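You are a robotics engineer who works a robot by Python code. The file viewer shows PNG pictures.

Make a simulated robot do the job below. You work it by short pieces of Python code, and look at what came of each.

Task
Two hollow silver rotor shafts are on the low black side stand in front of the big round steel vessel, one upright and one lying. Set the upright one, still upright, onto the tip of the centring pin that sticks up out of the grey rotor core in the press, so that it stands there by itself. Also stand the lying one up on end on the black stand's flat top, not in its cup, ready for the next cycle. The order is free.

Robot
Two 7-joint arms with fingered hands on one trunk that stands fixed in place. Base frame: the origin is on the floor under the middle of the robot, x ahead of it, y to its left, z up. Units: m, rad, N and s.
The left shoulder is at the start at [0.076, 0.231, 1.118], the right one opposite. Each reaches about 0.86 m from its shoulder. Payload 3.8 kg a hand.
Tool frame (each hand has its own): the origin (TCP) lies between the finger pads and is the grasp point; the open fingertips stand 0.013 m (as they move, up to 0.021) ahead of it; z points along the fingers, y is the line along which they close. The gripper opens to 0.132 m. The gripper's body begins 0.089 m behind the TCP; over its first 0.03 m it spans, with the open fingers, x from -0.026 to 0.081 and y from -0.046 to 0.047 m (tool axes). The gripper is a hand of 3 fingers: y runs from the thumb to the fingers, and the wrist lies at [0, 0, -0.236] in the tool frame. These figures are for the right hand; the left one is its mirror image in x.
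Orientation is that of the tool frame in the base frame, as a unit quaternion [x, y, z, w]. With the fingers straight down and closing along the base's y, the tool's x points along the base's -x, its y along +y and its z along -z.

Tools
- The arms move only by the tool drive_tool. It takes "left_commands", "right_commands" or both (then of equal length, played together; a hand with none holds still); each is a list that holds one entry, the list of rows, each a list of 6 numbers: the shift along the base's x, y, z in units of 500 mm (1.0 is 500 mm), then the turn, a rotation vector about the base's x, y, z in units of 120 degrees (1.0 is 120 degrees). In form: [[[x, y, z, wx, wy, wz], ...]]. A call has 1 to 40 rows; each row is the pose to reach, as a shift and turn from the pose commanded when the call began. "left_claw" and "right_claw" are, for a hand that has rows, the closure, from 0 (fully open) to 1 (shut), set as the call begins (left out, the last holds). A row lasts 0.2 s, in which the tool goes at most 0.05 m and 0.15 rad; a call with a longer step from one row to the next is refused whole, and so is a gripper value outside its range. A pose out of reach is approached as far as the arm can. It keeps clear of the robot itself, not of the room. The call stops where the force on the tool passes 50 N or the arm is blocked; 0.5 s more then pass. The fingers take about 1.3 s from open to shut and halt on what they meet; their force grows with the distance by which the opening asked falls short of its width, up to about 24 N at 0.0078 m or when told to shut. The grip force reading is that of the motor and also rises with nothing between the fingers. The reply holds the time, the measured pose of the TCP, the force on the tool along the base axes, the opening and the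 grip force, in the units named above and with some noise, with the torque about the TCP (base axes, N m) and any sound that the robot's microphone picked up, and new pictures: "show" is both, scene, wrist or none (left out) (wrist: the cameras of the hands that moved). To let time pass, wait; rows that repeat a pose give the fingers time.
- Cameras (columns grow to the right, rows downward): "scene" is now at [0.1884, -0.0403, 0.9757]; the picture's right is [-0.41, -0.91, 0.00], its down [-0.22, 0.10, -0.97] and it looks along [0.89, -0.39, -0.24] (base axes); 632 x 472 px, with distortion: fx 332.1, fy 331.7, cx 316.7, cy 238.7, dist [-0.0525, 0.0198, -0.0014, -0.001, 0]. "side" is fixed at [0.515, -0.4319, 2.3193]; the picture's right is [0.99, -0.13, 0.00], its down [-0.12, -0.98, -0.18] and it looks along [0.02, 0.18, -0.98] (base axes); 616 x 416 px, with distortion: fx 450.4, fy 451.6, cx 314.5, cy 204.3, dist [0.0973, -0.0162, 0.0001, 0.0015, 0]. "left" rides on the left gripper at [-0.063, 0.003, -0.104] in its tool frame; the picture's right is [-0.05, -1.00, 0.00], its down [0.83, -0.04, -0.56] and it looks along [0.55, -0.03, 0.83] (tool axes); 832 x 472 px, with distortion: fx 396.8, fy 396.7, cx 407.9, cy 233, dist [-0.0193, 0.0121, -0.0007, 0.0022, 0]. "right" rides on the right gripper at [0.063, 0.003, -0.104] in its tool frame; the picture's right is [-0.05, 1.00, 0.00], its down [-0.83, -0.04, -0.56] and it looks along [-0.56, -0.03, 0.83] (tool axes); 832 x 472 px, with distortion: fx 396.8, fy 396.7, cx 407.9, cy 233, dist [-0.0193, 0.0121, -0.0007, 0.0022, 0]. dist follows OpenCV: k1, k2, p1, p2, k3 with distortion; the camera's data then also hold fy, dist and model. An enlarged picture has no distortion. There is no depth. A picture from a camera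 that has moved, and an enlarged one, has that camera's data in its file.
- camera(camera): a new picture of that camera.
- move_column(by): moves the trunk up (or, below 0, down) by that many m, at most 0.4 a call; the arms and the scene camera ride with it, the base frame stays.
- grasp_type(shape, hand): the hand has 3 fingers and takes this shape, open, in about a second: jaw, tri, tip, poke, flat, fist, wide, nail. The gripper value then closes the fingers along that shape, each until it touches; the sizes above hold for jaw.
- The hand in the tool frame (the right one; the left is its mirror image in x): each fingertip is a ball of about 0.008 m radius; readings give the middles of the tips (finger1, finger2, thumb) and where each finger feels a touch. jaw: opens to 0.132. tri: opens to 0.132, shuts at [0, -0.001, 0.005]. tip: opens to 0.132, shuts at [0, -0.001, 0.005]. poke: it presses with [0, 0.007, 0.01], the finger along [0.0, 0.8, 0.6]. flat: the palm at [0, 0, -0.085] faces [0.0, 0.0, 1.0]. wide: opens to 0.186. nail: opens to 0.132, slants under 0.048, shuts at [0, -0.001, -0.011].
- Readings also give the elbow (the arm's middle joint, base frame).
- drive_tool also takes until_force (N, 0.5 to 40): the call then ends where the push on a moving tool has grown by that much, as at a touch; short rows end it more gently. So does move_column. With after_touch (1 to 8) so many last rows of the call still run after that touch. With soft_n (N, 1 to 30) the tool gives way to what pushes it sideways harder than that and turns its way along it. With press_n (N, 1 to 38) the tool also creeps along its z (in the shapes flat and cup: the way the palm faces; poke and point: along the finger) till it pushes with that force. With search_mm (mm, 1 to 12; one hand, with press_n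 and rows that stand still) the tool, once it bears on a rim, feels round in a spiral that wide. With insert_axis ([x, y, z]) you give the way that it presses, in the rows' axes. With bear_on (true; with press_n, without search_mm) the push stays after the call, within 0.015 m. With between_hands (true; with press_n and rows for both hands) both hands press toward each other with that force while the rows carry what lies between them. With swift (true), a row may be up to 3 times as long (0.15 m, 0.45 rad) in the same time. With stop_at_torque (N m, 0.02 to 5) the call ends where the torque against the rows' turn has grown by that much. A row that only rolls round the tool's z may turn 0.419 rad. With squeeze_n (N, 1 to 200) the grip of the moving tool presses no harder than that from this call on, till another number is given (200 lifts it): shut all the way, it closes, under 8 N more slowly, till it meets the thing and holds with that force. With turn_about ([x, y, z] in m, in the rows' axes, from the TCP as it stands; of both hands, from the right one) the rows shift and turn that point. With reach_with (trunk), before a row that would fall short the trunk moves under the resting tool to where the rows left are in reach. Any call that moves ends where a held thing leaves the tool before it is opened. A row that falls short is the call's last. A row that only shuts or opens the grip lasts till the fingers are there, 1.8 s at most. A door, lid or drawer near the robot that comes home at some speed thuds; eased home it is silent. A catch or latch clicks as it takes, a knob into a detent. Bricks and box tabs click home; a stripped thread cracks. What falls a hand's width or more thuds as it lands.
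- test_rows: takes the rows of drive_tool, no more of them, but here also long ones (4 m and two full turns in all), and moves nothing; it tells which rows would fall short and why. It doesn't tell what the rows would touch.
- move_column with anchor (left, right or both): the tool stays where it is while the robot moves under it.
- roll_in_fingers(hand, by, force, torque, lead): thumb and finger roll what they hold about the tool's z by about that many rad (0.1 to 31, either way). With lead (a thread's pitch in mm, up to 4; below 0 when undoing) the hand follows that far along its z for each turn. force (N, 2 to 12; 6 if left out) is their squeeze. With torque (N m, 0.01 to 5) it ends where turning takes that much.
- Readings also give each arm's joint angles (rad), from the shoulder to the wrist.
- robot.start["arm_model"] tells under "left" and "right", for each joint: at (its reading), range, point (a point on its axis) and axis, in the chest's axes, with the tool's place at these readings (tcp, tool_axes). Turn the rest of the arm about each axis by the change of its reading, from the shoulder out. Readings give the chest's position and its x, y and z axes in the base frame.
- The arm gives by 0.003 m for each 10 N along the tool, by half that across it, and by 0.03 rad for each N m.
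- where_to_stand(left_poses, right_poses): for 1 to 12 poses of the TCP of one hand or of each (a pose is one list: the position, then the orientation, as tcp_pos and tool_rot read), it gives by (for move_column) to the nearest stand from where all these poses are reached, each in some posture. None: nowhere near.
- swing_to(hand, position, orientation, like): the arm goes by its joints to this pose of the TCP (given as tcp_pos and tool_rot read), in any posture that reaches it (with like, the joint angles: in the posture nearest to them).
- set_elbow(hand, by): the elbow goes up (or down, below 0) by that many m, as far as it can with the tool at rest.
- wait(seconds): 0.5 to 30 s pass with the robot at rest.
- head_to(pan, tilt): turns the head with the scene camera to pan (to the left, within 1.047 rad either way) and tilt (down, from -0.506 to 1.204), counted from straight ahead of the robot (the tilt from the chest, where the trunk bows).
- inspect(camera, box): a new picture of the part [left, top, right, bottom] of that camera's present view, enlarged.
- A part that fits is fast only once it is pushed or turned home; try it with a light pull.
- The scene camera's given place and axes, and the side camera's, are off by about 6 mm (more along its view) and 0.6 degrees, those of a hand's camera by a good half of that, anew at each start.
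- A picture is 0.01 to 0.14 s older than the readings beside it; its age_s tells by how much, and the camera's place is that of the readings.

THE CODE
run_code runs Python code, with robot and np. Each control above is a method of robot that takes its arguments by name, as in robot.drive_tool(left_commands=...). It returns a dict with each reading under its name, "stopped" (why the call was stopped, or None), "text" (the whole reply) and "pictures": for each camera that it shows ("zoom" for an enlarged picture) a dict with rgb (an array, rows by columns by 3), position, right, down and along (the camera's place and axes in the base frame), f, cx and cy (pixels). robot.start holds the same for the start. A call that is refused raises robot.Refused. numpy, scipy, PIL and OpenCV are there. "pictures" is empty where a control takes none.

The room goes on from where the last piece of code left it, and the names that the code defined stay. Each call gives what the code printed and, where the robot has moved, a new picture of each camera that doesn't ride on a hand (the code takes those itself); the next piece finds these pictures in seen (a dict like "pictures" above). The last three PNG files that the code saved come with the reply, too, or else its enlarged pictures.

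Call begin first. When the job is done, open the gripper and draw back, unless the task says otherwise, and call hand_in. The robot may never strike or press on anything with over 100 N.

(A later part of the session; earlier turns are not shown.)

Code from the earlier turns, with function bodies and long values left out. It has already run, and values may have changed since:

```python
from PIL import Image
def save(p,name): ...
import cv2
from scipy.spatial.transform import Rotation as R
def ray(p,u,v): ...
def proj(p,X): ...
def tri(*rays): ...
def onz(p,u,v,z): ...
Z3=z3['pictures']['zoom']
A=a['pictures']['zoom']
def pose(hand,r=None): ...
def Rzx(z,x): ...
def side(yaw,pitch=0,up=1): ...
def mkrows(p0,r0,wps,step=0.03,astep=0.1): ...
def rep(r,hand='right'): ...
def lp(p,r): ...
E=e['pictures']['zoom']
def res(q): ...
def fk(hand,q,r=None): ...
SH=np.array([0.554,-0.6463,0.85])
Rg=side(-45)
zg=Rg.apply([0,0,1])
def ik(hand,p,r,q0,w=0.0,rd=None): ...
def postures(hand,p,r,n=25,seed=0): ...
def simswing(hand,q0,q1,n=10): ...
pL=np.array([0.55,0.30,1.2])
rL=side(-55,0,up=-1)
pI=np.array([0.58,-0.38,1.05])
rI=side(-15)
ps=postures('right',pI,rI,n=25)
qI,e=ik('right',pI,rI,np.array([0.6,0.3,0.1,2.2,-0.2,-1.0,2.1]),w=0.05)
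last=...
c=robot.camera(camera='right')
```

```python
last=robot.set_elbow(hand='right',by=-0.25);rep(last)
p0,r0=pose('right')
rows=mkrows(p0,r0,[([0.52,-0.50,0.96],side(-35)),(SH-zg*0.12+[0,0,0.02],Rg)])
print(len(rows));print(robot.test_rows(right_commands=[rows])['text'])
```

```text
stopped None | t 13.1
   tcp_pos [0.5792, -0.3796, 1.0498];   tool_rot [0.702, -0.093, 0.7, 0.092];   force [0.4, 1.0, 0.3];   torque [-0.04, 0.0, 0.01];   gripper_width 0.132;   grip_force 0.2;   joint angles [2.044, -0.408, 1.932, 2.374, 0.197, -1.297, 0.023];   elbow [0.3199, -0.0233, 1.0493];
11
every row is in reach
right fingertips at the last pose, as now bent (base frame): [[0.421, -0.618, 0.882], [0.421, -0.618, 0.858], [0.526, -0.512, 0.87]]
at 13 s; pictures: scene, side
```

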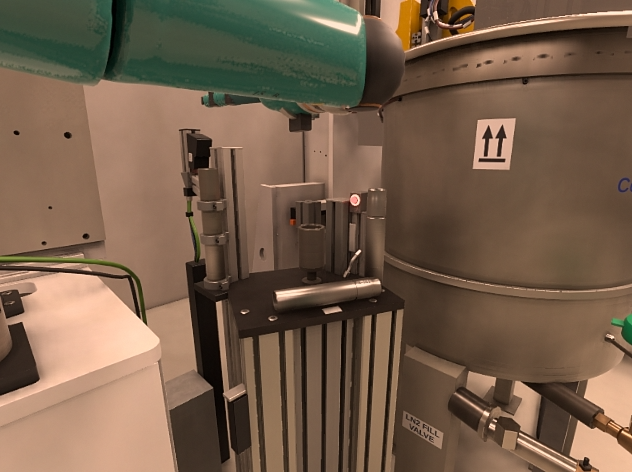

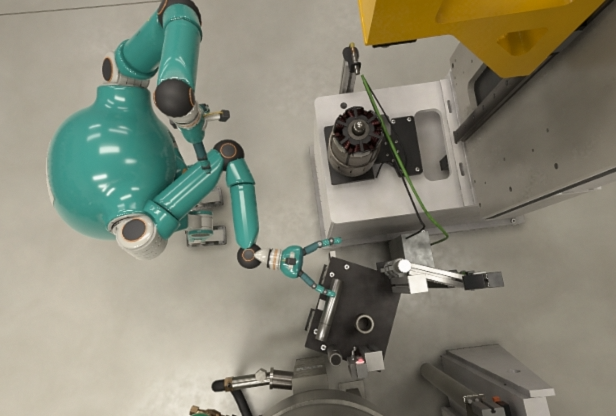

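```python
CMD={'right':(pI.copy(),rI),'left':pose('left')}
def resync(hand): CMD[hand]=pose(hand)
def go(hand,wps,step=0.03,astep=0.1,claw=None,hold=0,test=True,quiet=False,**kw):
    global last
    p0,r0=CMD[hand]
    rows=mkrows(p0,r0,wps,step,astep)
    rows+= [rows[-1]]*hold
    assert len(rows)<=40,len(rows)
    a={hand+'_commands':[rows]}
    if test:
        t=robot.test_rows(**a)['text']
        if 'every row is in reach' not in t:
            print('NOT MOVED:',t);return None
    if claw is not None:a[hand+'_claw']=float(claw)
    last=robot.drive_tool(**a,**kw)
    pe=p0+np.array(rows[-1][:3])*0.5;re=R.from_rotvec(np.array(rows[-1][3:])*np.radians(120))*r0
    pm,rm=pose(hand)
    if last['stopped'] or 'press_n' in kw or 'soft_n' in kw or np.linalg.norm(pm-pe)>0.006: 
        CMD[hand]=(pm,rm);print('(resync)',pm-pe)
    else: CMD[hand]=(pe,re)
    if not quiet: rep(last,hand)
    return last
def cam(name,fn=None):
    p=robot.camera(camera=name)['pictures'][name];save(p,fn or name+'.png');return p
def zoom(name,box,fn):
    p=robot.inspect(camera=name,box=[int(x) for x in box])['pictures']['zoom'];save(p,fn);return p
go('right',[([0.52,-0.50,0.96],side(-35)),(SH-zg*0.12+[0,0,0.02],Rg)],claw=0.35,step=0.025)
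R1=cam('right')
print(proj(R1,[[0.554,-0.6463,0.907],[0.554,-0.6463,0.70]]))
```

```text
stopped None | t 15.9
   tcp_pos [0.4678, -0.5606, 0.869];   tool_rot [0.653, -0.267, 0.656, 0.269];   force [0.4, 0.3, -0.3];   torque [0.01, -0.03, -0.03];   gripper_width 0.0836;   grip_force 0.1;   joint angles [1.621, -0.222, 2.187, 2.128, 0.817, -0.974, -0.201];   elbow [0.3301, -0.1054, 0.9368];
[[402.7767  29.514 ]
 [417.9058 319.6967]]
at 16 s; pictures: scene, side, right.png
```

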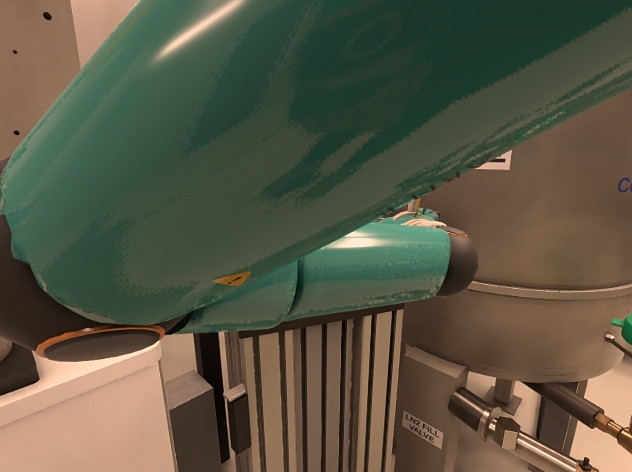

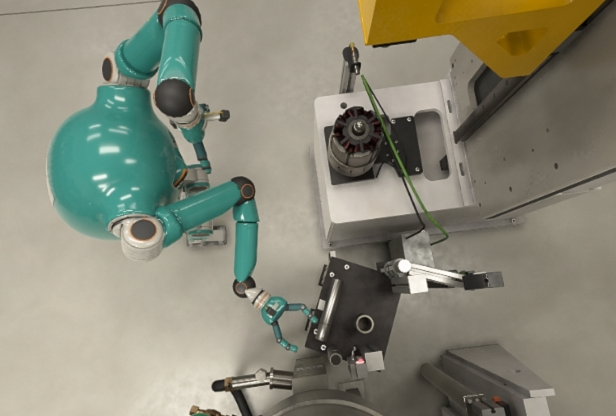

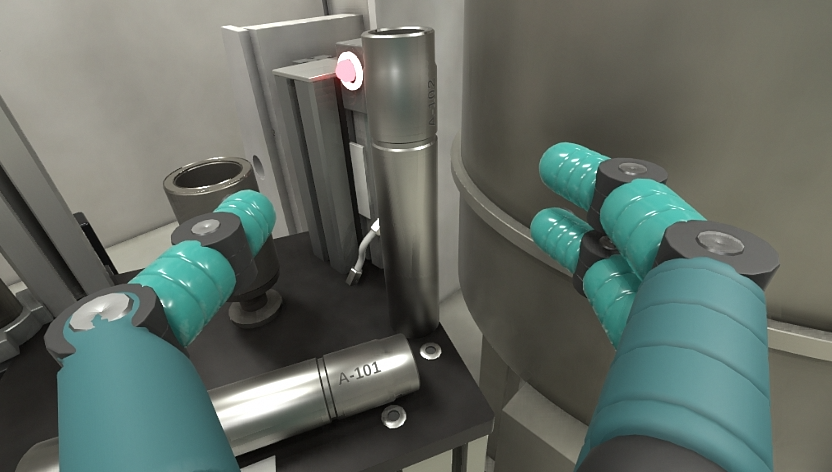

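```python
F1=zoom('right',[330,10,480,160],'f1.png')
F2=zoom('right',[340,250,490,400],'f2.png')
last=robot.set_elbow(hand='right',by=-0.2);rep(last)
print(F1['f'],F1['cx'],F1['cy'],F1['rgb'].shape)
```

```text
stopped None | t 17.5
   tcp_pos [0.4691, -0.5597, 0.8702];   tool_rot [0.653, -0.271, 0.654, 0.269];   force [0.3, 0.3, -1.1];   torque [0.0, 0.01, 0.03];   gripper_width 0.0836;   grip_force 0.0;   joint angles [0.984, -0.363, 1.419, 2.14, 0.546, -0.557, 0.508];   elbow [0.1992, -0.1169, 0.817];
1243.4 426.2 702.4 (474, 832, 3)
at 18 s; pictures: scene, side, f1.png, f2.png
```

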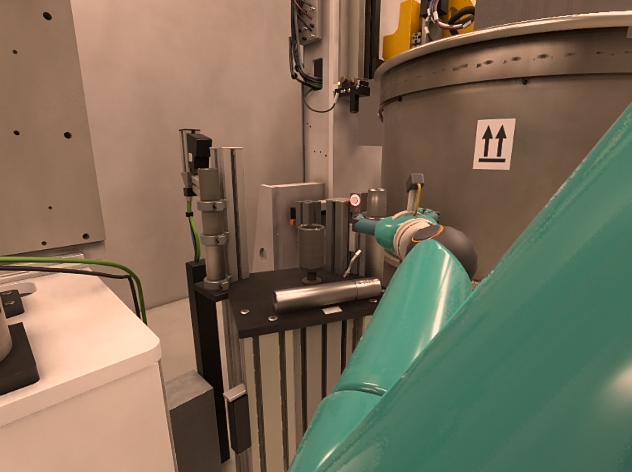

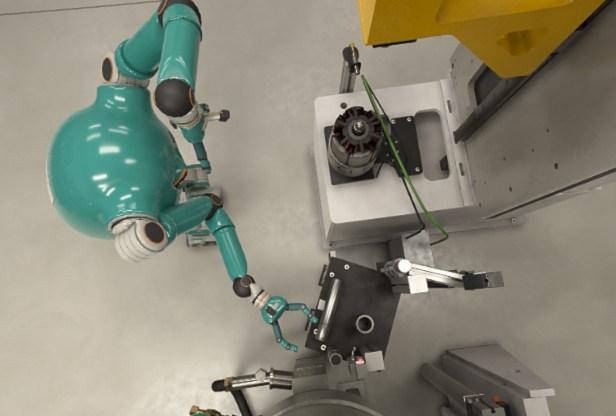

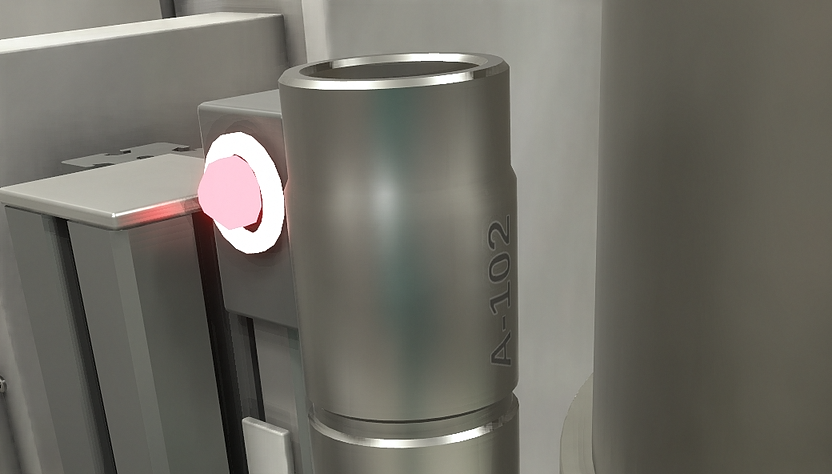

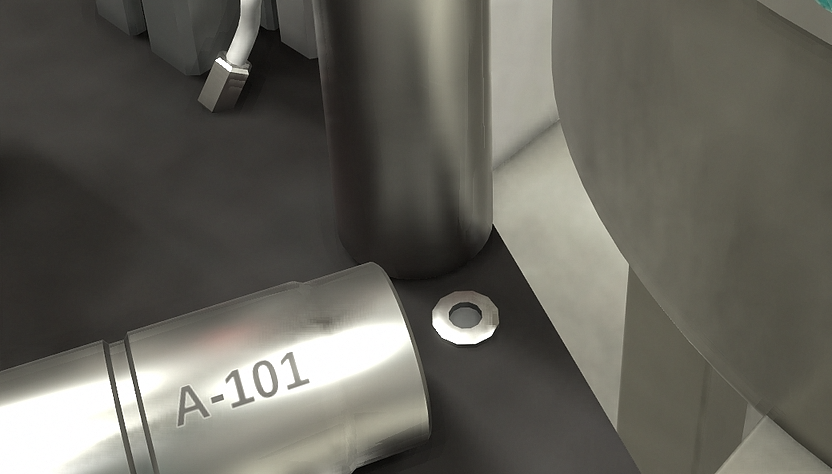

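```python
X,e=tri(ray(F1,394,70),ray(A,180,328));print(X,e)
X2,e=tri(ray(F1,394,70),ray(A,180,328),ray(Z3,240,335),ray(E,542,78));print(X2,e)
d=(X-F1['position'])@F1['along'];print('dia',231*d/F1['f'],'bore',(487-300)*d/F1['f'])
print('base',onz(F2,415,228,0.70), tri(ray(F2,415,228),ray(A,277,140)))
print('screw',tri(ray(F2,465,316),ray(A,286,99)))
print('groove z', [ (z,proj(F1,X*[1,1,0]+[0,0,z]-zg*0.018)) for z in (0.85,0.855,0.86)])
print('vessel sil', ray(F1,598,200))
```

```text
[ 0.5579 -0.6479  0.9055] [0.001103341279644971, 0.0011033412796449813]
[ 0.5543 -0.6459  0.9067] [0.002181298934431682, 0.0021752660526122474, 0.0032370594400751916, 0.00132177624986836]
dia 0.038076601002067396 bore 0.030823915096911705
base [ 0.5539 -0.6423  0.7   ] (array([ 0.5594, -0.6488,  0.6907]), [0.0010815868055941416, 0.0010815868055941103])
screw (array([ 0.5316, -0.6378,  0.6884]), [0.0011276502450559155, 0.0011276502450560993])
groove z [(0.85, array([[418.0278, 431.6291]])), (0.855, array([[416.4572, 404.4413]])), (0.86, array([[414.8462, 376.5556]]))]
vessel sil (array([ 0.3917, -0.4912,  0.9317]), array([ 0.6084, -0.7667, -0.2049]))
at 18 s; pictures: none, as the robot has not moved
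```

```python
SH=np.array([0.555,-0.6455,0.825])
go('right',[(SH-zg*0.065,Rg)],claw=0.5,step=0.015)
R2=cam('right')
def tips(hand,r=None):
    r=r or last;p,rr=pose(hand,r);return p+rr.apply(np.array(r[hand+'_fingertips']))
def mark(p,pts,fn,rad=3):
    im=np.ascontiguousarray(p['rgb']).copy()
    for u,v in proj(p,pts):
        if abs(u)<5000 and abs(v)<5000: cv2.circle(im,(int(round(u)),int(round(v))),rad,(255,0,0),1)
    Image.fromarray(im).save(fn)
def ring(c,r,n=24,ax=(0,0,1)):
    ax=np.array(ax,float);ax/=np.linalg.norm(ax);a=np.cross(ax,[0.3,0.5,0.81]);a/=np.linalg.norm(a);b=np.cross(ax,a)
    t=np.linspace(0,2*np.pi,n,endpoint=False);return np.array(c)+r*(np.outer(np.cos(t),a)+np.outer(np.sin(t),b))
mark(R2,np.vstack([tips('right')]+[ring([SH[0],SH[1],z],0.0187) for z in (0.698,0.853)]),'m.png',2)
print(last['right_fingertips'])
zoom('side',[270,290,390,400],'sz.png')
```

```text
stopped None | t 19.0
   tcp_pos [0.5089, -0.5995, 0.8253];   tool_rot [0.654, -0.271, 0.653, 0.27];   force [0.6, -0.4, -0.1];   torque [0.0, 0.01, -0.03];   gripper_width 0.065;   grip_force 0.1;   joint angles [0.923, -0.204, 1.347, 1.843, 0.663, -0.396, 0.44];   elbow [0.2046, -0.1689, 0.8017];
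[[0.0119, 0.0398, 0.0049], [-0.012, 0.0399, 0.0057], [-0.0009, -0.0429, 0.0042]]
at 19 s; pictures: scene, side, right.png, m.png, sz.png
```

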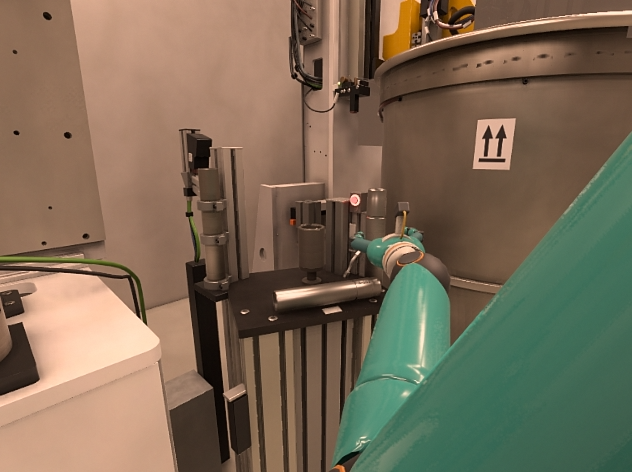

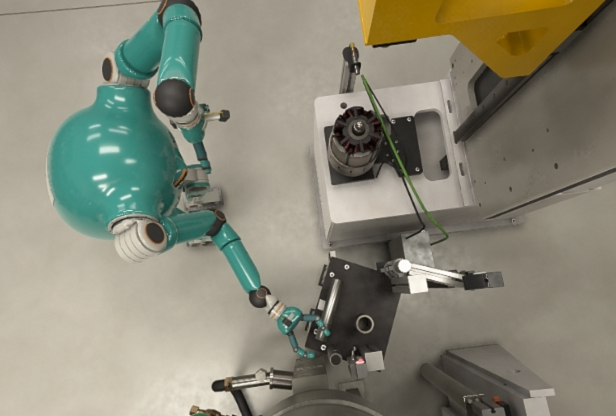

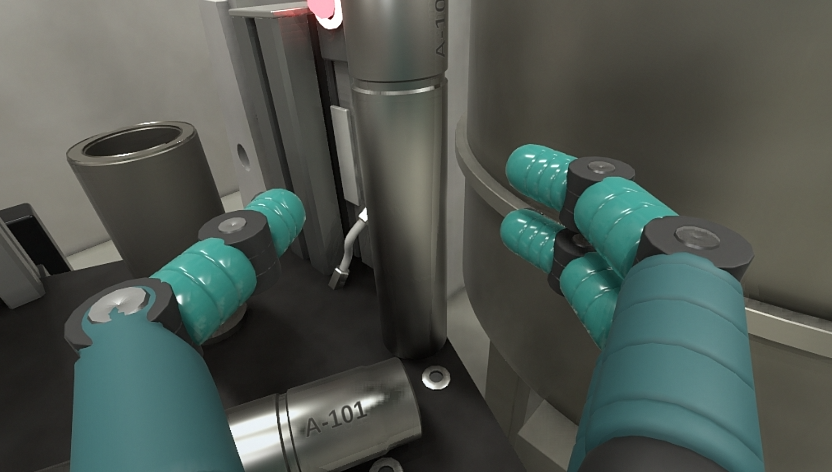

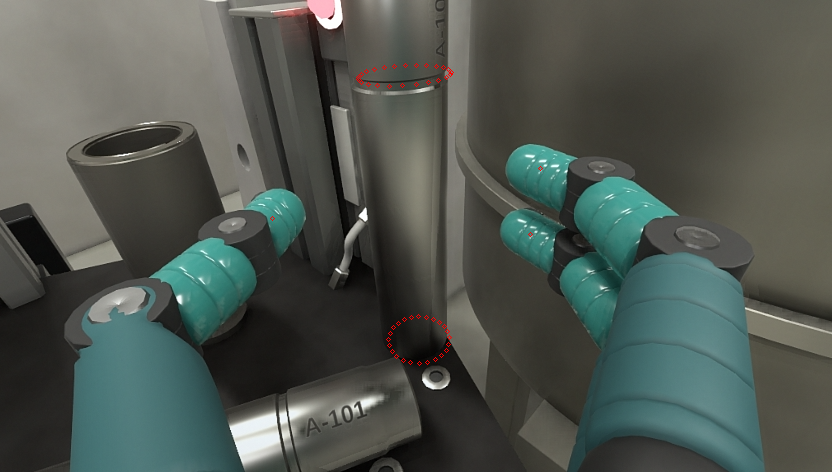

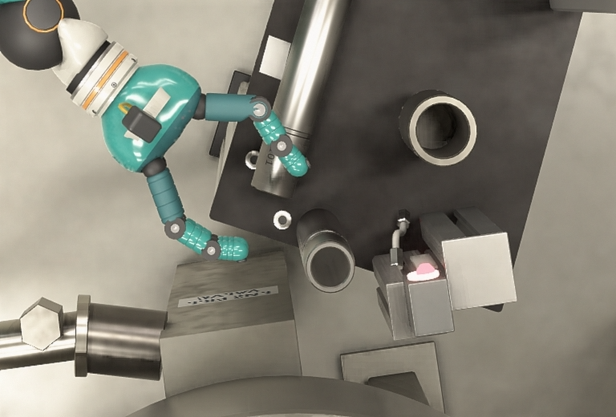

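```python
SZ=zoom('side',[270,290,390,400],'sz.png')
th=onz(SZ,297,165,0.825);fi=onz(SZ,236,249,0.837);top=onz(SZ,329,267,0.906)
print(th,fi,top,tips('right'))
yg=Rg.apply([0,1,0]);d=top-(th+fi)/2;print('along',d@zg,'lateral',d@yg)
tgt=SH-zg*0.004-yg*0.0005
go('right',[(tgt,Rg)],step=0.006,until_force=3)
R3=cam('right');SZ=zoom('side',[290,310,370,390],'sz.png')
```

```text
[ 0.537  -0.5763  0.825 ] [ 0.4793 -0.634   0.837 ] [ 0.5503 -0.6468  0.906 ] [[ 0.4842 -0.6311  0.8372]
 [ 0.4847 -0.6317  0.8133]
 [ 0.5422 -0.5721  0.8244]]
along 0.05926779268277022 lateral -0.0003363280458503509
stopped None | t 22.0
   tcp_pos [0.5534, -0.644, 0.8257];   tool_rot [0.654, -0.27, 0.653, 0.27];   force [0.4, 0.6, 0.2];   torque [-0.03, -0.02, 0.02];   gripper_width 0.0656;   grip_force 0.2;   joint angles [0.974, -0.028, 1.333, 1.614, 0.658, -0.34, 0.435];   elbow [0.2373, -0.2154, 0.8088];
at 22 s; pictures: scene, side, right.png, sz.png
```

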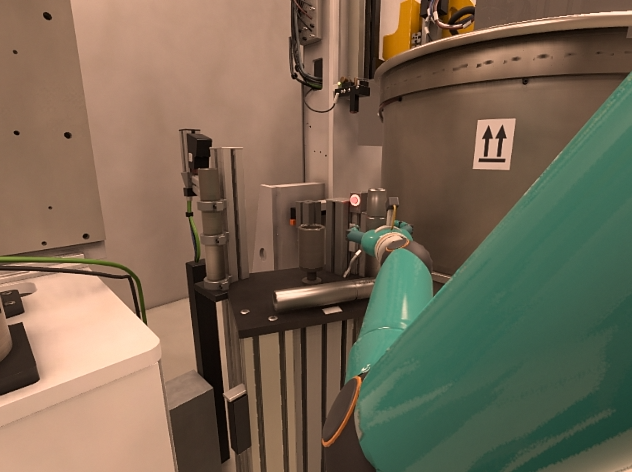

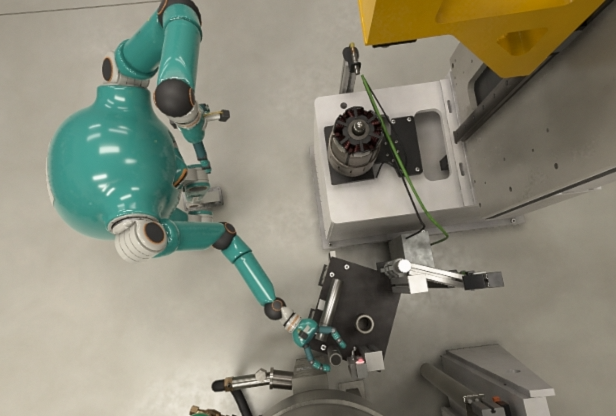

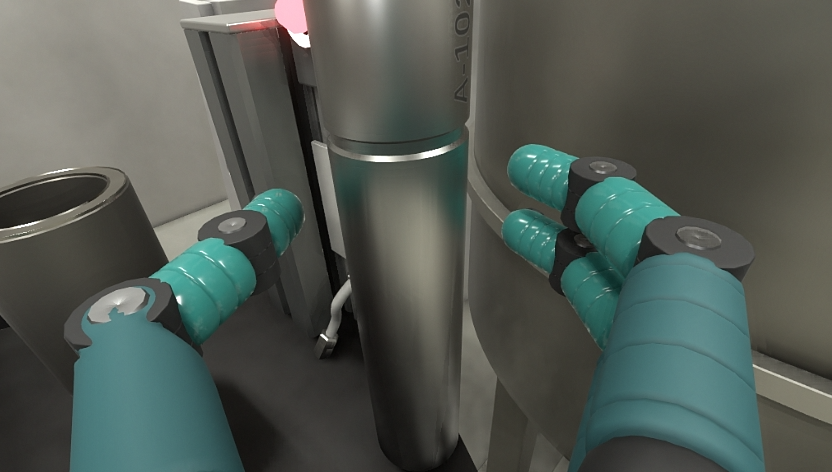

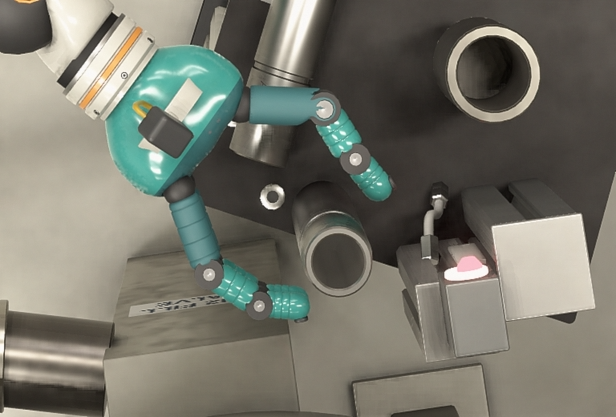

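```python
th=onz(SZ,377,185,0.825);fi=onz(SZ,294,302,0.837);top=onz(SZ,338,261,0.906)
d=top-(th+fi)/2;print('along',d@zg,'lateral',d@yg)
def grip(hand,c,n=3,**kw):
    global last
    last=robot.drive_tool(**{hand+'_commands':[[[0.0]*6]*n],hand+'_claw':float(c)},**kw);rep(last,hand);print('  tips',last[hand+'_fingertips']);return last
if abs(d@zg)<0.004 and abs(d@yg)<0.003:
    grip('right',1.0,n=8,squeeze_n=5)
    print(last['text'])
    R4=cam('right');SZ=zoom('side',[290,310,370,390],'sz.png')
```

```text
along -0.002260186687912798 lateral 0.0005907851194919433
stopped None | t 25.0
   tcp_pos [0.5535, -0.644, 0.8255];   tool_rot [0.654, -0.27, 0.654, 0.269];   force [0.3, 0.0, 0.7];   torque [0.0, 0.01, 0.0];   gripper_width 0.0347;   grip_force 5.0;   joint angles [0.974, -0.028, 1.333, 1.614, 0.658, -0.34, 0.435];   elbow [0.2373, -0.2154, 0.8088];
  tips [[0.0116, 0.0262, 0.0045], [-0.0117, 0.0258, 0.0045], [0.0002, -0.027, 0.0043]]
clock: 25.0
left_tcp_pos: [0.3012, -0.0424, 1.2673]
left_tool_rot: [-0.001, 1.0, 0.0, 0.001]
left_force: [0.6, -0.4, -0.8]
left_mean force: [-0.05, 0.03, 0.08]
left_torque: [0.01, 0.02, 0.0]
left_gripper_width: 0.1316
left_grip_force: 0.1
left_shape: jaw
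left_fingertips: [[-0.0122, 0.0745, 0.0054], [0.0112, 0.0736, 0.0053], [-0.0008, -0.0746, 0.004]]
left_joint angles: [2.782, 0.628, -1.122, 1.335, -0.791, 2.011, 0.049]
left_elbow: [0.2919, 0.2192, 1.3559]
right_tcp_pos: [0.5535, -0.644, 0.8255]
right_tool_rot: [0.654, -0.27, 0.654, 0.269]
right_force: [0.3, 0.0, 0.7]
right_mean force: [0.31, -0.13, -0.01]
right_torque: [0.0, 0.01, 0.0]
right_gripper_width: 0.0347
right_grip_force: 5.0
right_shape: jaw
right_fingertips: [[0.0116, 0.0262, 0.0045], [-0.0117, 0.0258, 0.0045], [0.0002, -0.027, 0.0043]]
right_touch: [[0.0123, 0.019, 0.0051], [-0.0118, 0.0187, 0.0056], [0.0005, -0.0194, 0.0042]]
right_joint angles: [0.974, -0.028, 1.333, 1.614, 0.658, -0.34, 0.435]
right_elbow: [0.2373, -0.2154, 0.8088]
right joints allow a turn about the tool's z of: [3.665, -6.283]
trunk travel left (down, up): [-0.395, 0.087]
chest position: [0.037, -0.0004, 1.0955]
chest axes: [[0.91, 0.0, -0.4146], [0.0, 1.0, 0.0], [0.4146, 0.0, 0.91]]
head pan, tilt: [-0.799, 0.248]
at 25 s; pictures: scene, side, right.png, sz.png
```

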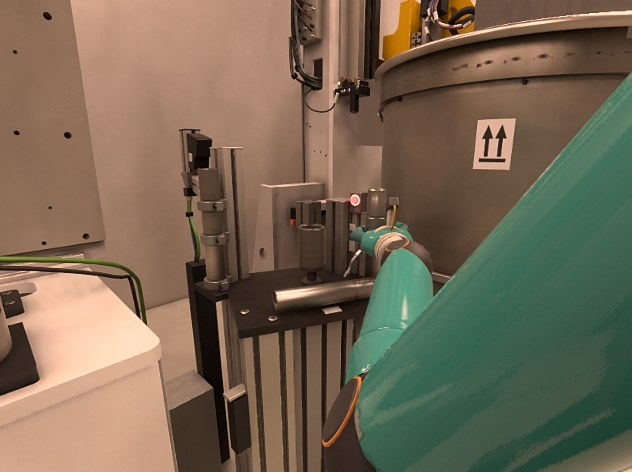

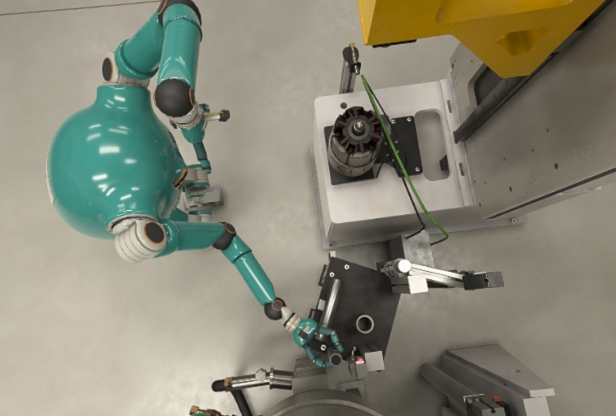

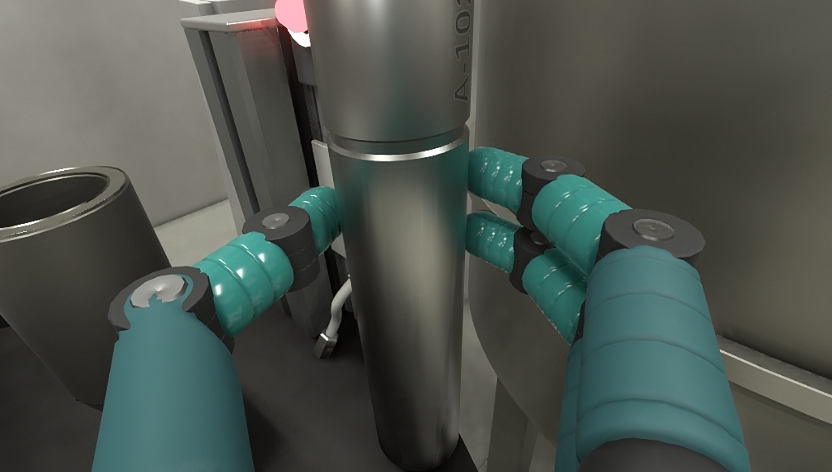

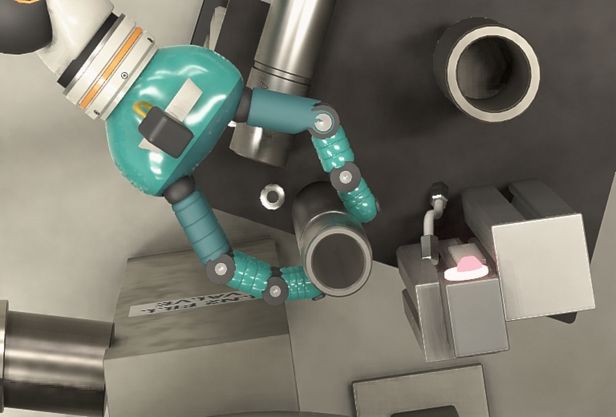

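```python
grip('right',1.0,n=5,squeeze_n=200);print(last.get('right_touch'))
R5=cam('right','r5.png')
pG=pose('right')[0].copy();print('grasp pose',pG)
go('right',[(CMD['right'][0]+[0,0,0.02],None)],step=0.004,hold=4)
print(last.get('right_touch'),last.get('right_mean force'),last['right_fingertips'])
R6=cam('right','r6.png')
```

```text
stopped None | t 26.1
   tcp_pos [0.5538, -0.6442, 0.8256];   tool_rot [0.653, -0.271, 0.653, 0.27];   force [2.4, -0.6, 0.9];   torque [0.01, -0.03, -0.01];   gripper_width 0.0344;   grip_force 24.2;   joint angles [0.976, -0.026, 1.333, 1.613, 0.658, -0.339, 0.435];   elbow [0.2373, -0.2154, 0.8088];
  tips [[0.0125, 0.0251, 0.0052], [-0.0119, 0.0251, 0.0043], [0.0008, -0.025, 0.0037]]
[[0.0118, 0.0199, 0.0036], [-0.0121, 0.0194, 0.0044], [-0.0009, -0.0203, 0.003]]
grasp pose [ 0.5538 -0.6442  0.8256]
stopped None | t 28.8
   tcp_pos [0.553, -0.643, 0.8451];   tool_rot [0.654, -0.27, 0.653, 0.269];   force [-0.4, -0.2, -9.6];   torque [0.01, 0.0, -0.01];   gripper_width 0.0344;   grip_force 24.2;   joint angles [1.031, -0.037, 1.379, 1.674, 0.578, -0.408, 0.463];   elbow [0.2474, -0.2077, 0.8161];
[[0.011, 0.0198, 0.0037], [-0.0122, 0.02, 0.0041], [-0.0001, -0.0207, 0.0027]] [-0.14, -0.17, -9.79] [[0.0125, 0.0251, 0.0052], [-0.0119, 0.0251, 0.0043], [0.0008, -0.025, 0.0037]]
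at 29 s; pictures: scene, side, r5.png, r6.png
```

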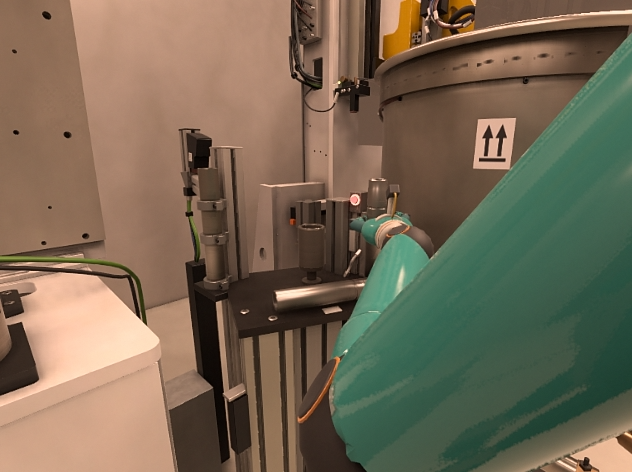

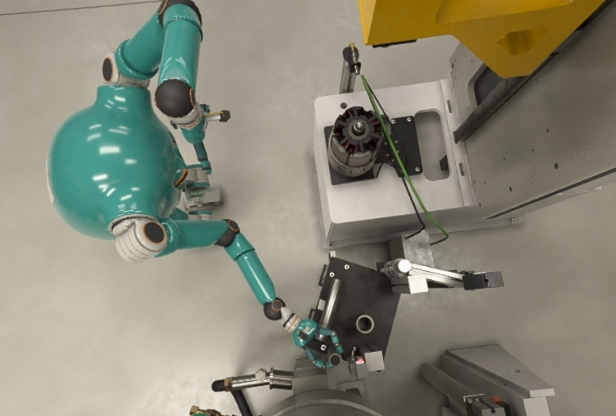

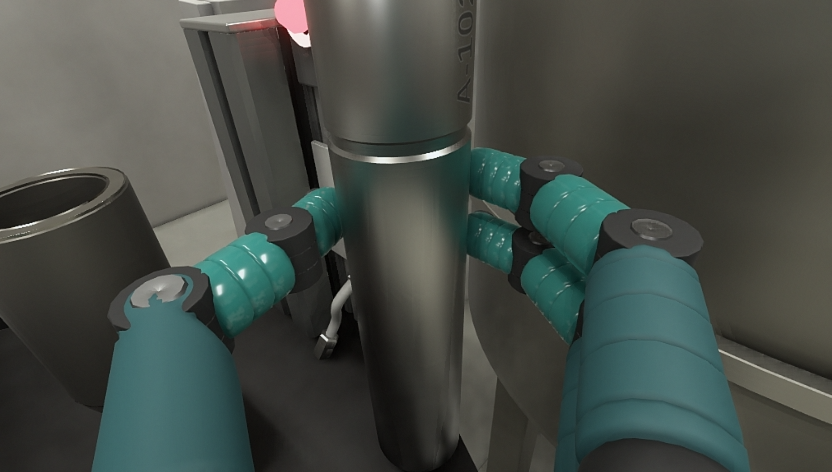

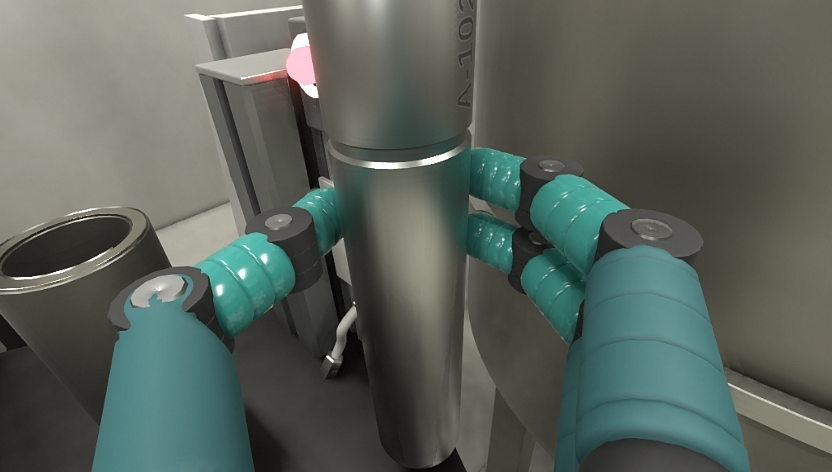

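```python
G1=zoom('right',[320,110,480,200],'g1.png')
last=robot.wait(seconds=5);rep(last);print(last.get('right_touch'))
G2=zoom('right',[320,110,480,200],'g2.png')
```

```text
stopped None | t 33.8
   tcp_pos [0.553, -0.6429, 0.8448];   tool_rot [0.655, -0.269, 0.653, 0.269];   force [-0.3, 0.5, -9.0];   torque [-0.03, 0.0, 0.02];   gripper_width 0.0344;   grip_force 24.0;   joint angles [1.031, -0.038, 1.379, 1.674, 0.578, -0.408, 0.463];   elbow [0.2474, -0.2077, 0.8161];
[[0.0113, 0.0201, 0.0043], [-0.0118, 0.0202, 0.004], [0.0003, -0.0198, 0.0032]]
at 34 s; pictures: scene, side, g1.png, g2.png
```

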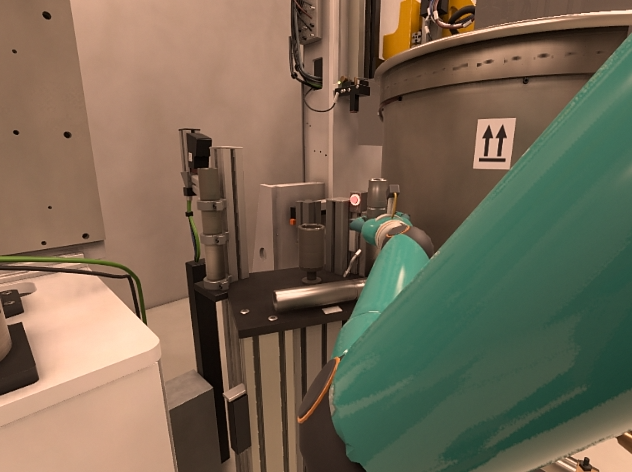

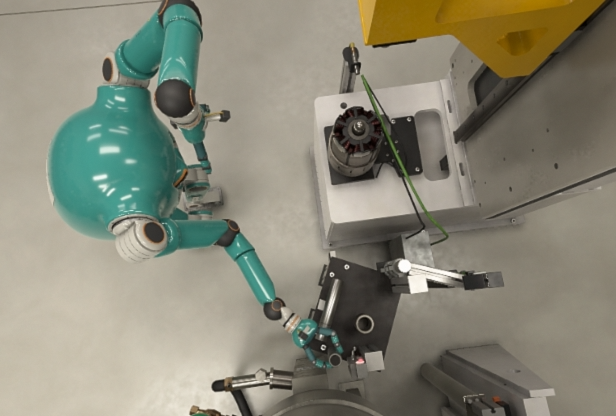

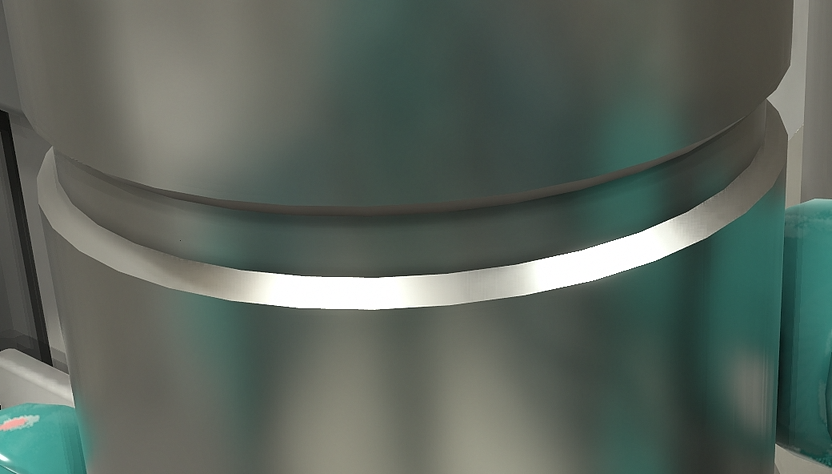

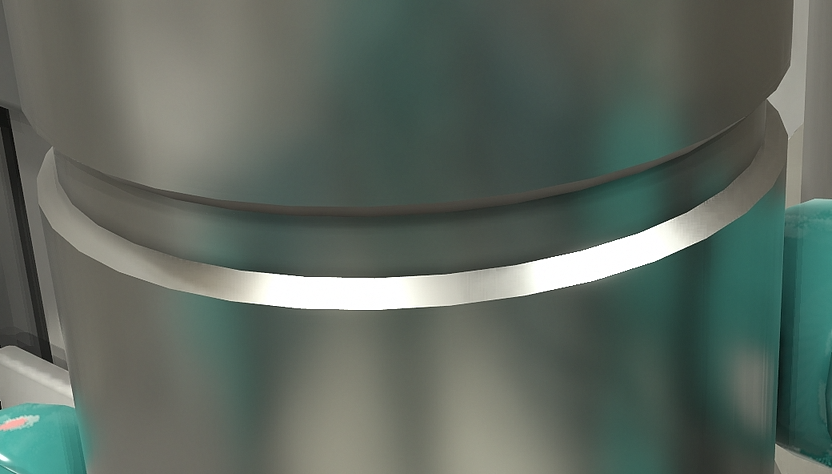

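```python
p,r=CMD['right']
go('right',[(p+[-0.005,0.008,0.055],None),([0.55,-0.56,0.96],side(-38))],step=0.012,astep=0.04)
print(last.get('right_touch'))
p0,r0=CMD['left']
rows=mkrows(p0,r0,[([0.42,0.22,1.24],side(-30,50,up=-1)),(pL,rL)])
print(len(rows),robot.test_rows(left_commands=[rows])['text'])
cam('right')
```

```text
stopped None | t 36.8
   tcp_pos [0.5504, -0.5604, 0.9592];   tool_rot [0.67, -0.23, 0.667, 0.231];   force [-1.0, 0.0, -9.6];   torque [0.08, -0.01, -0.04];   gripper_width 0.0344;   grip_force 24.1;   joint angles [1.264, -0.199, 1.417, 2.101, 0.278, -0.796, 0.567];   elbow [0.2851, -0.1382, 0.8644];
[[0.0108, 0.0195, 0.0037], [-0.0116, 0.0198, 0.0046], [0.0001, -0.0202, 0.0032]]
20 left hand would fall short: row 20 (row 20: joint 7 at its end (1 is at the shoulder); short by 0.006 m and 0.035 rad; another posture of the arm reaches the last pose; with reach_with the robot looks for a place from which the rows are in reach)
left fingertips at the last pose, as now bent (base frame): [[0.614, 0.338, 1.212], [0.614, 0.338, 1.188], [0.491, 0.253, 1.2]]
at 37 s; pictures: scene, side, right.png
```

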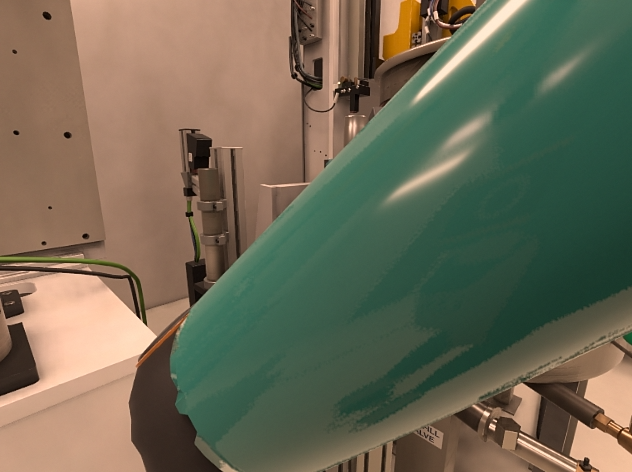

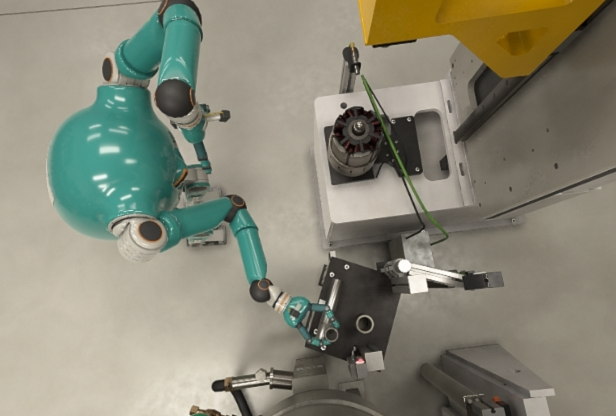

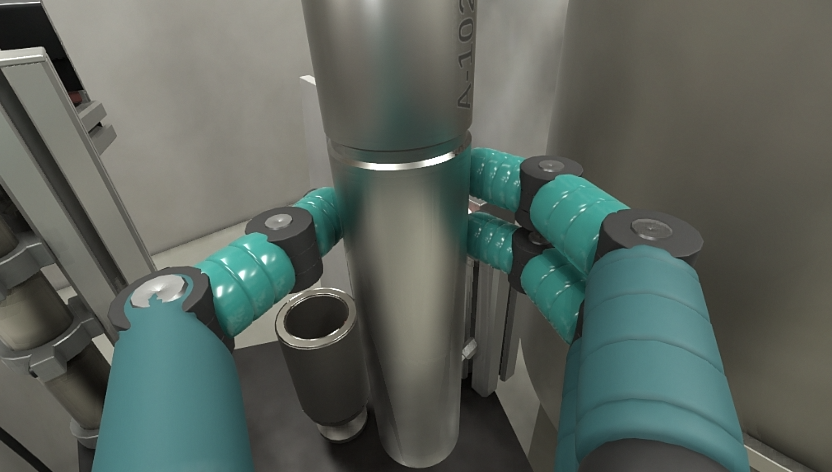

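```python
pL=np.array([0.57,0.29,1.2]);rL=side(-55,10,up=-1)
go('left',[([0.42,0.22,1.24],side(-30,50,up=-1)),(pL,rL)])
rep(last)
L1=cam('left')
print(proj(L1,[[0.711,0.027,1.033]]))
```

```text
stopped None | t 41.6
   tcp_pos [0.5716, 0.291, 1.1999];   tool_rot [0.355, 0.681, -0.295, 0.569];   force [0.0, 0.1, -0.6];   torque [-0.01, -0.02, 0.01];   gripper_width 0.1316;   grip_force 0.1;   joint angles [1.794, 1.88, -1.169, 1.698, -0.14, 0.735, -2.721];   elbow [0.1472, 0.5414, 1.1935];
stopped None | t 41.6
   tcp_pos [0.5502, -0.5597, 0.9599];   tool_rot [0.67, -0.23, 0.668, 0.23];   force [-0.2, 0.2, -9.4];   torque [0.0, -0.02, -0.04];   gripper_width 0.0344;   grip_force 24.3;   joint angles [1.265, -0.199, 1.417, 2.1, 0.276, -0.794, 0.567];   elbow [0.2869, -0.1403, 0.8648];
[[436.0686 153.5059]]
at 42 s; pictures: scene, side, left.png
```

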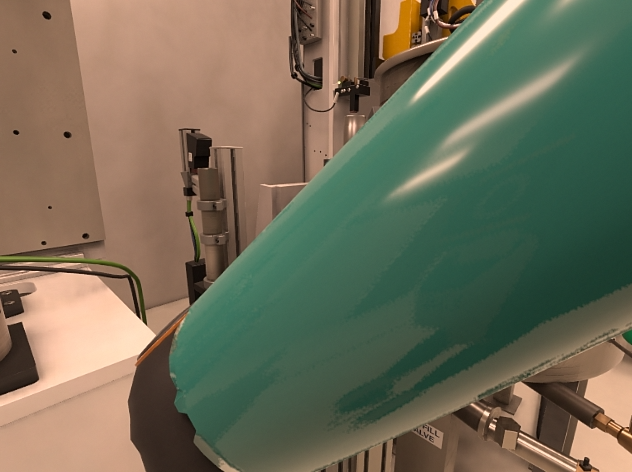

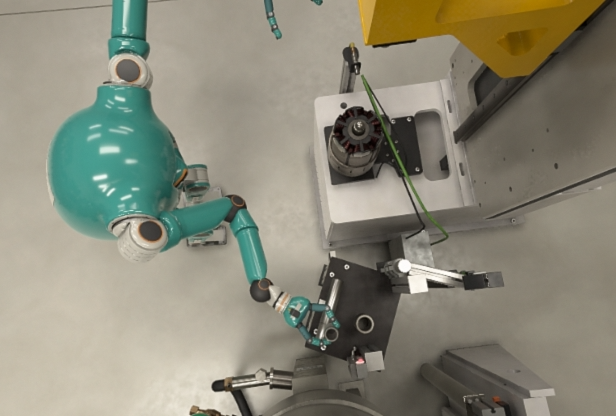

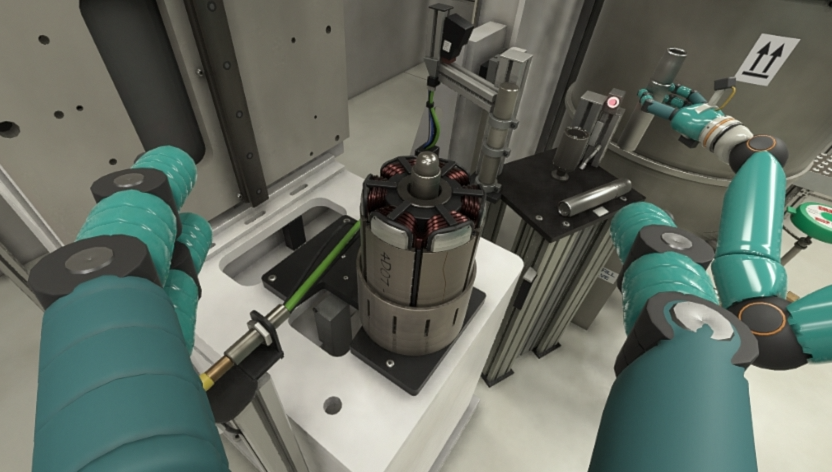

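```python
r=go('right',[([0.60,-0.45,1.06],side(-25)),([0.64,-0.25,1.18],side(0)),([0.65,-0.03,1.19],side(20))],step=0.018,astep=0.05)
print(last.get('right_touch'))
if r: last=robot.head_to(pan=0.0,tilt=-0.1)
R7=cam('right');L2=cam('left')
```

```text
stopped None | t 49.8
   tcp_pos [0.6496, -0.0315, 1.1889];   tool_rot [0.696, 0.121, 0.697, -0.123];   force [0.1, -0.6, -9.4];   torque [0.0, 0.0, -0.04];   gripper_width 0.0346;   grip_force 24.3;   joint angles [1.377, -0.192, 0.192, 2.007, -0.047, -1.302, 1.405];   elbow [0.3115, -0.1068, 0.9133];
[[0.0113, 0.0191, 0.0032], [-0.0119, 0.0199, 0.0039], [-0.0003, -0.0198, 0.0022]]
at 51 s; pictures: scene, side, right.png, left.png
```

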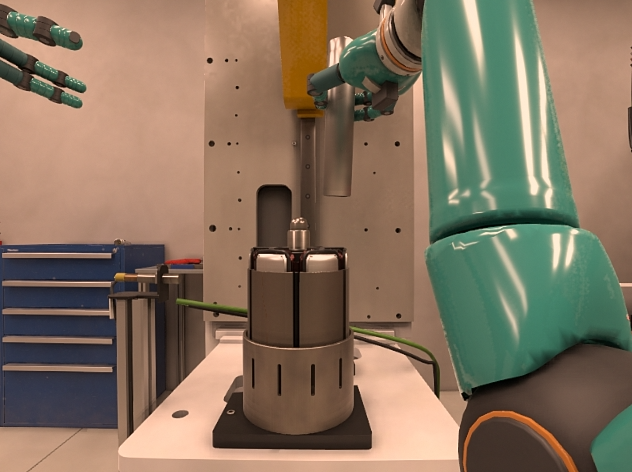

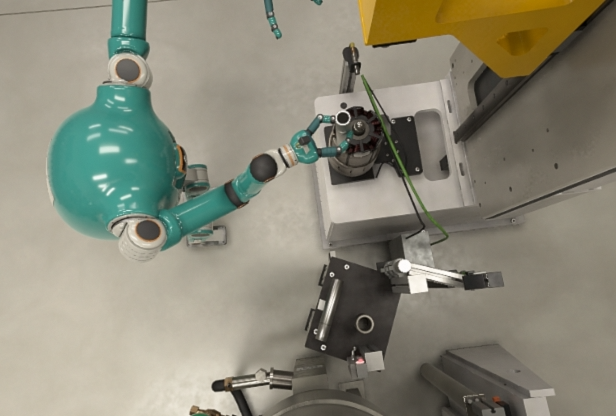

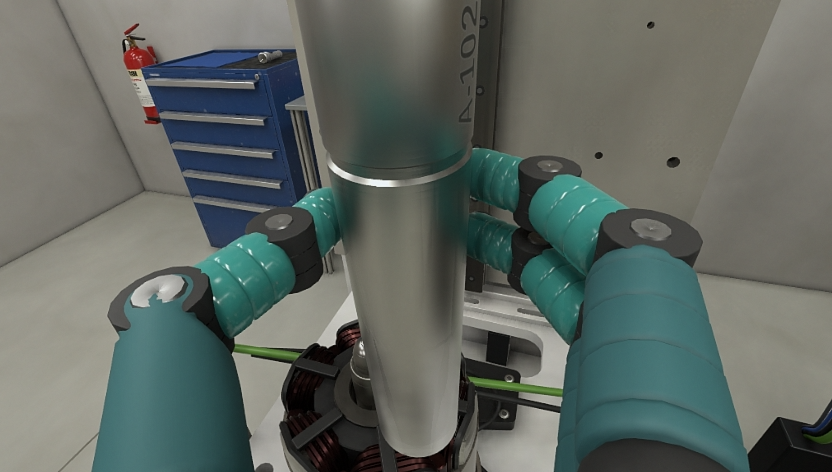

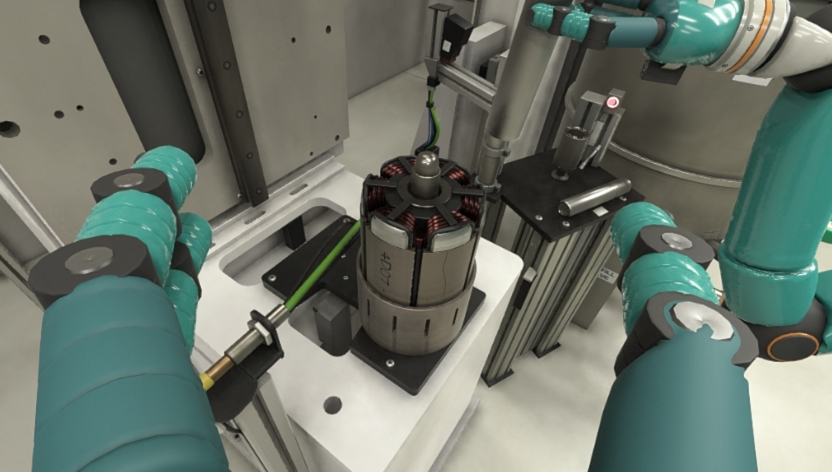

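```python
S1=zoom('scene',[230,20,430,260],'s1.png')
LZ=zoom('left',[390,0,600,210],'lz.png')
SZ=zoom('side',[310,90,390,160],'sz.png')
for p in (S1,LZ,SZ):print({a:b for a,b in p.items() if a!='rgb'},p['rgb'].shape)
rep(last)
```

```text
{'position': array([ 0.1946, -0.0002,  1.0005]), 'right': array([-0.0016, -1.    ,  0.    ]), 'down': array([-0.0014,  0.    , -1.    ]), 'along': array([ 1.    , -0.0016, -0.0014]), 'f': 639.7, 'cx': 289.1, 'cy': 430.9, 'age_s': 0.052} (472, 632, 3)
{'position': array([0.5207, 0.3678, 1.2799]), 'right': array([-0.8114, -0.5824,  0.0489]), 'down': array([-0.4335,  0.5439, -0.7185]), 'along': array([ 0.3918, -0.6043, -0.6937]), 'f': 890.4, 'cx': 220.6, 'cy': 525.0, 'age_s': 0.044} (474, 832, 3)
{'position': array([ 0.515 , -0.4319,  2.3193]), 'right': array([ 0.992 , -0.1264,  0.    ]), 'down': array([-0.1243, -0.9757, -0.1806]), 'along': array([ 0.0228,  0.1792, -0.9835]), 'f': 2709.6, 'cx': 95.3, 'cy': 681.8, 'age_s': 0.047} (417, 616, 3)
stopped None | t 51.3
   tcp_pos [0.6495, -0.0314, 1.1893];   tool_rot [0.696, 0.121, 0.697, -0.124];   force [1.0, -0.4, -8.7];   torque [0.03, -0.02, 0.0];   gripper_width 0.0346;   grip_force 24.3;   joint angles [1.379, -0.192, 0.194, 2.007, -0.047, -1.3, 1.405];   elbow [0.3115, -0.1068, 0.9133];
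at 51 s; pictures: s1.png, lz.png, sz.png
```

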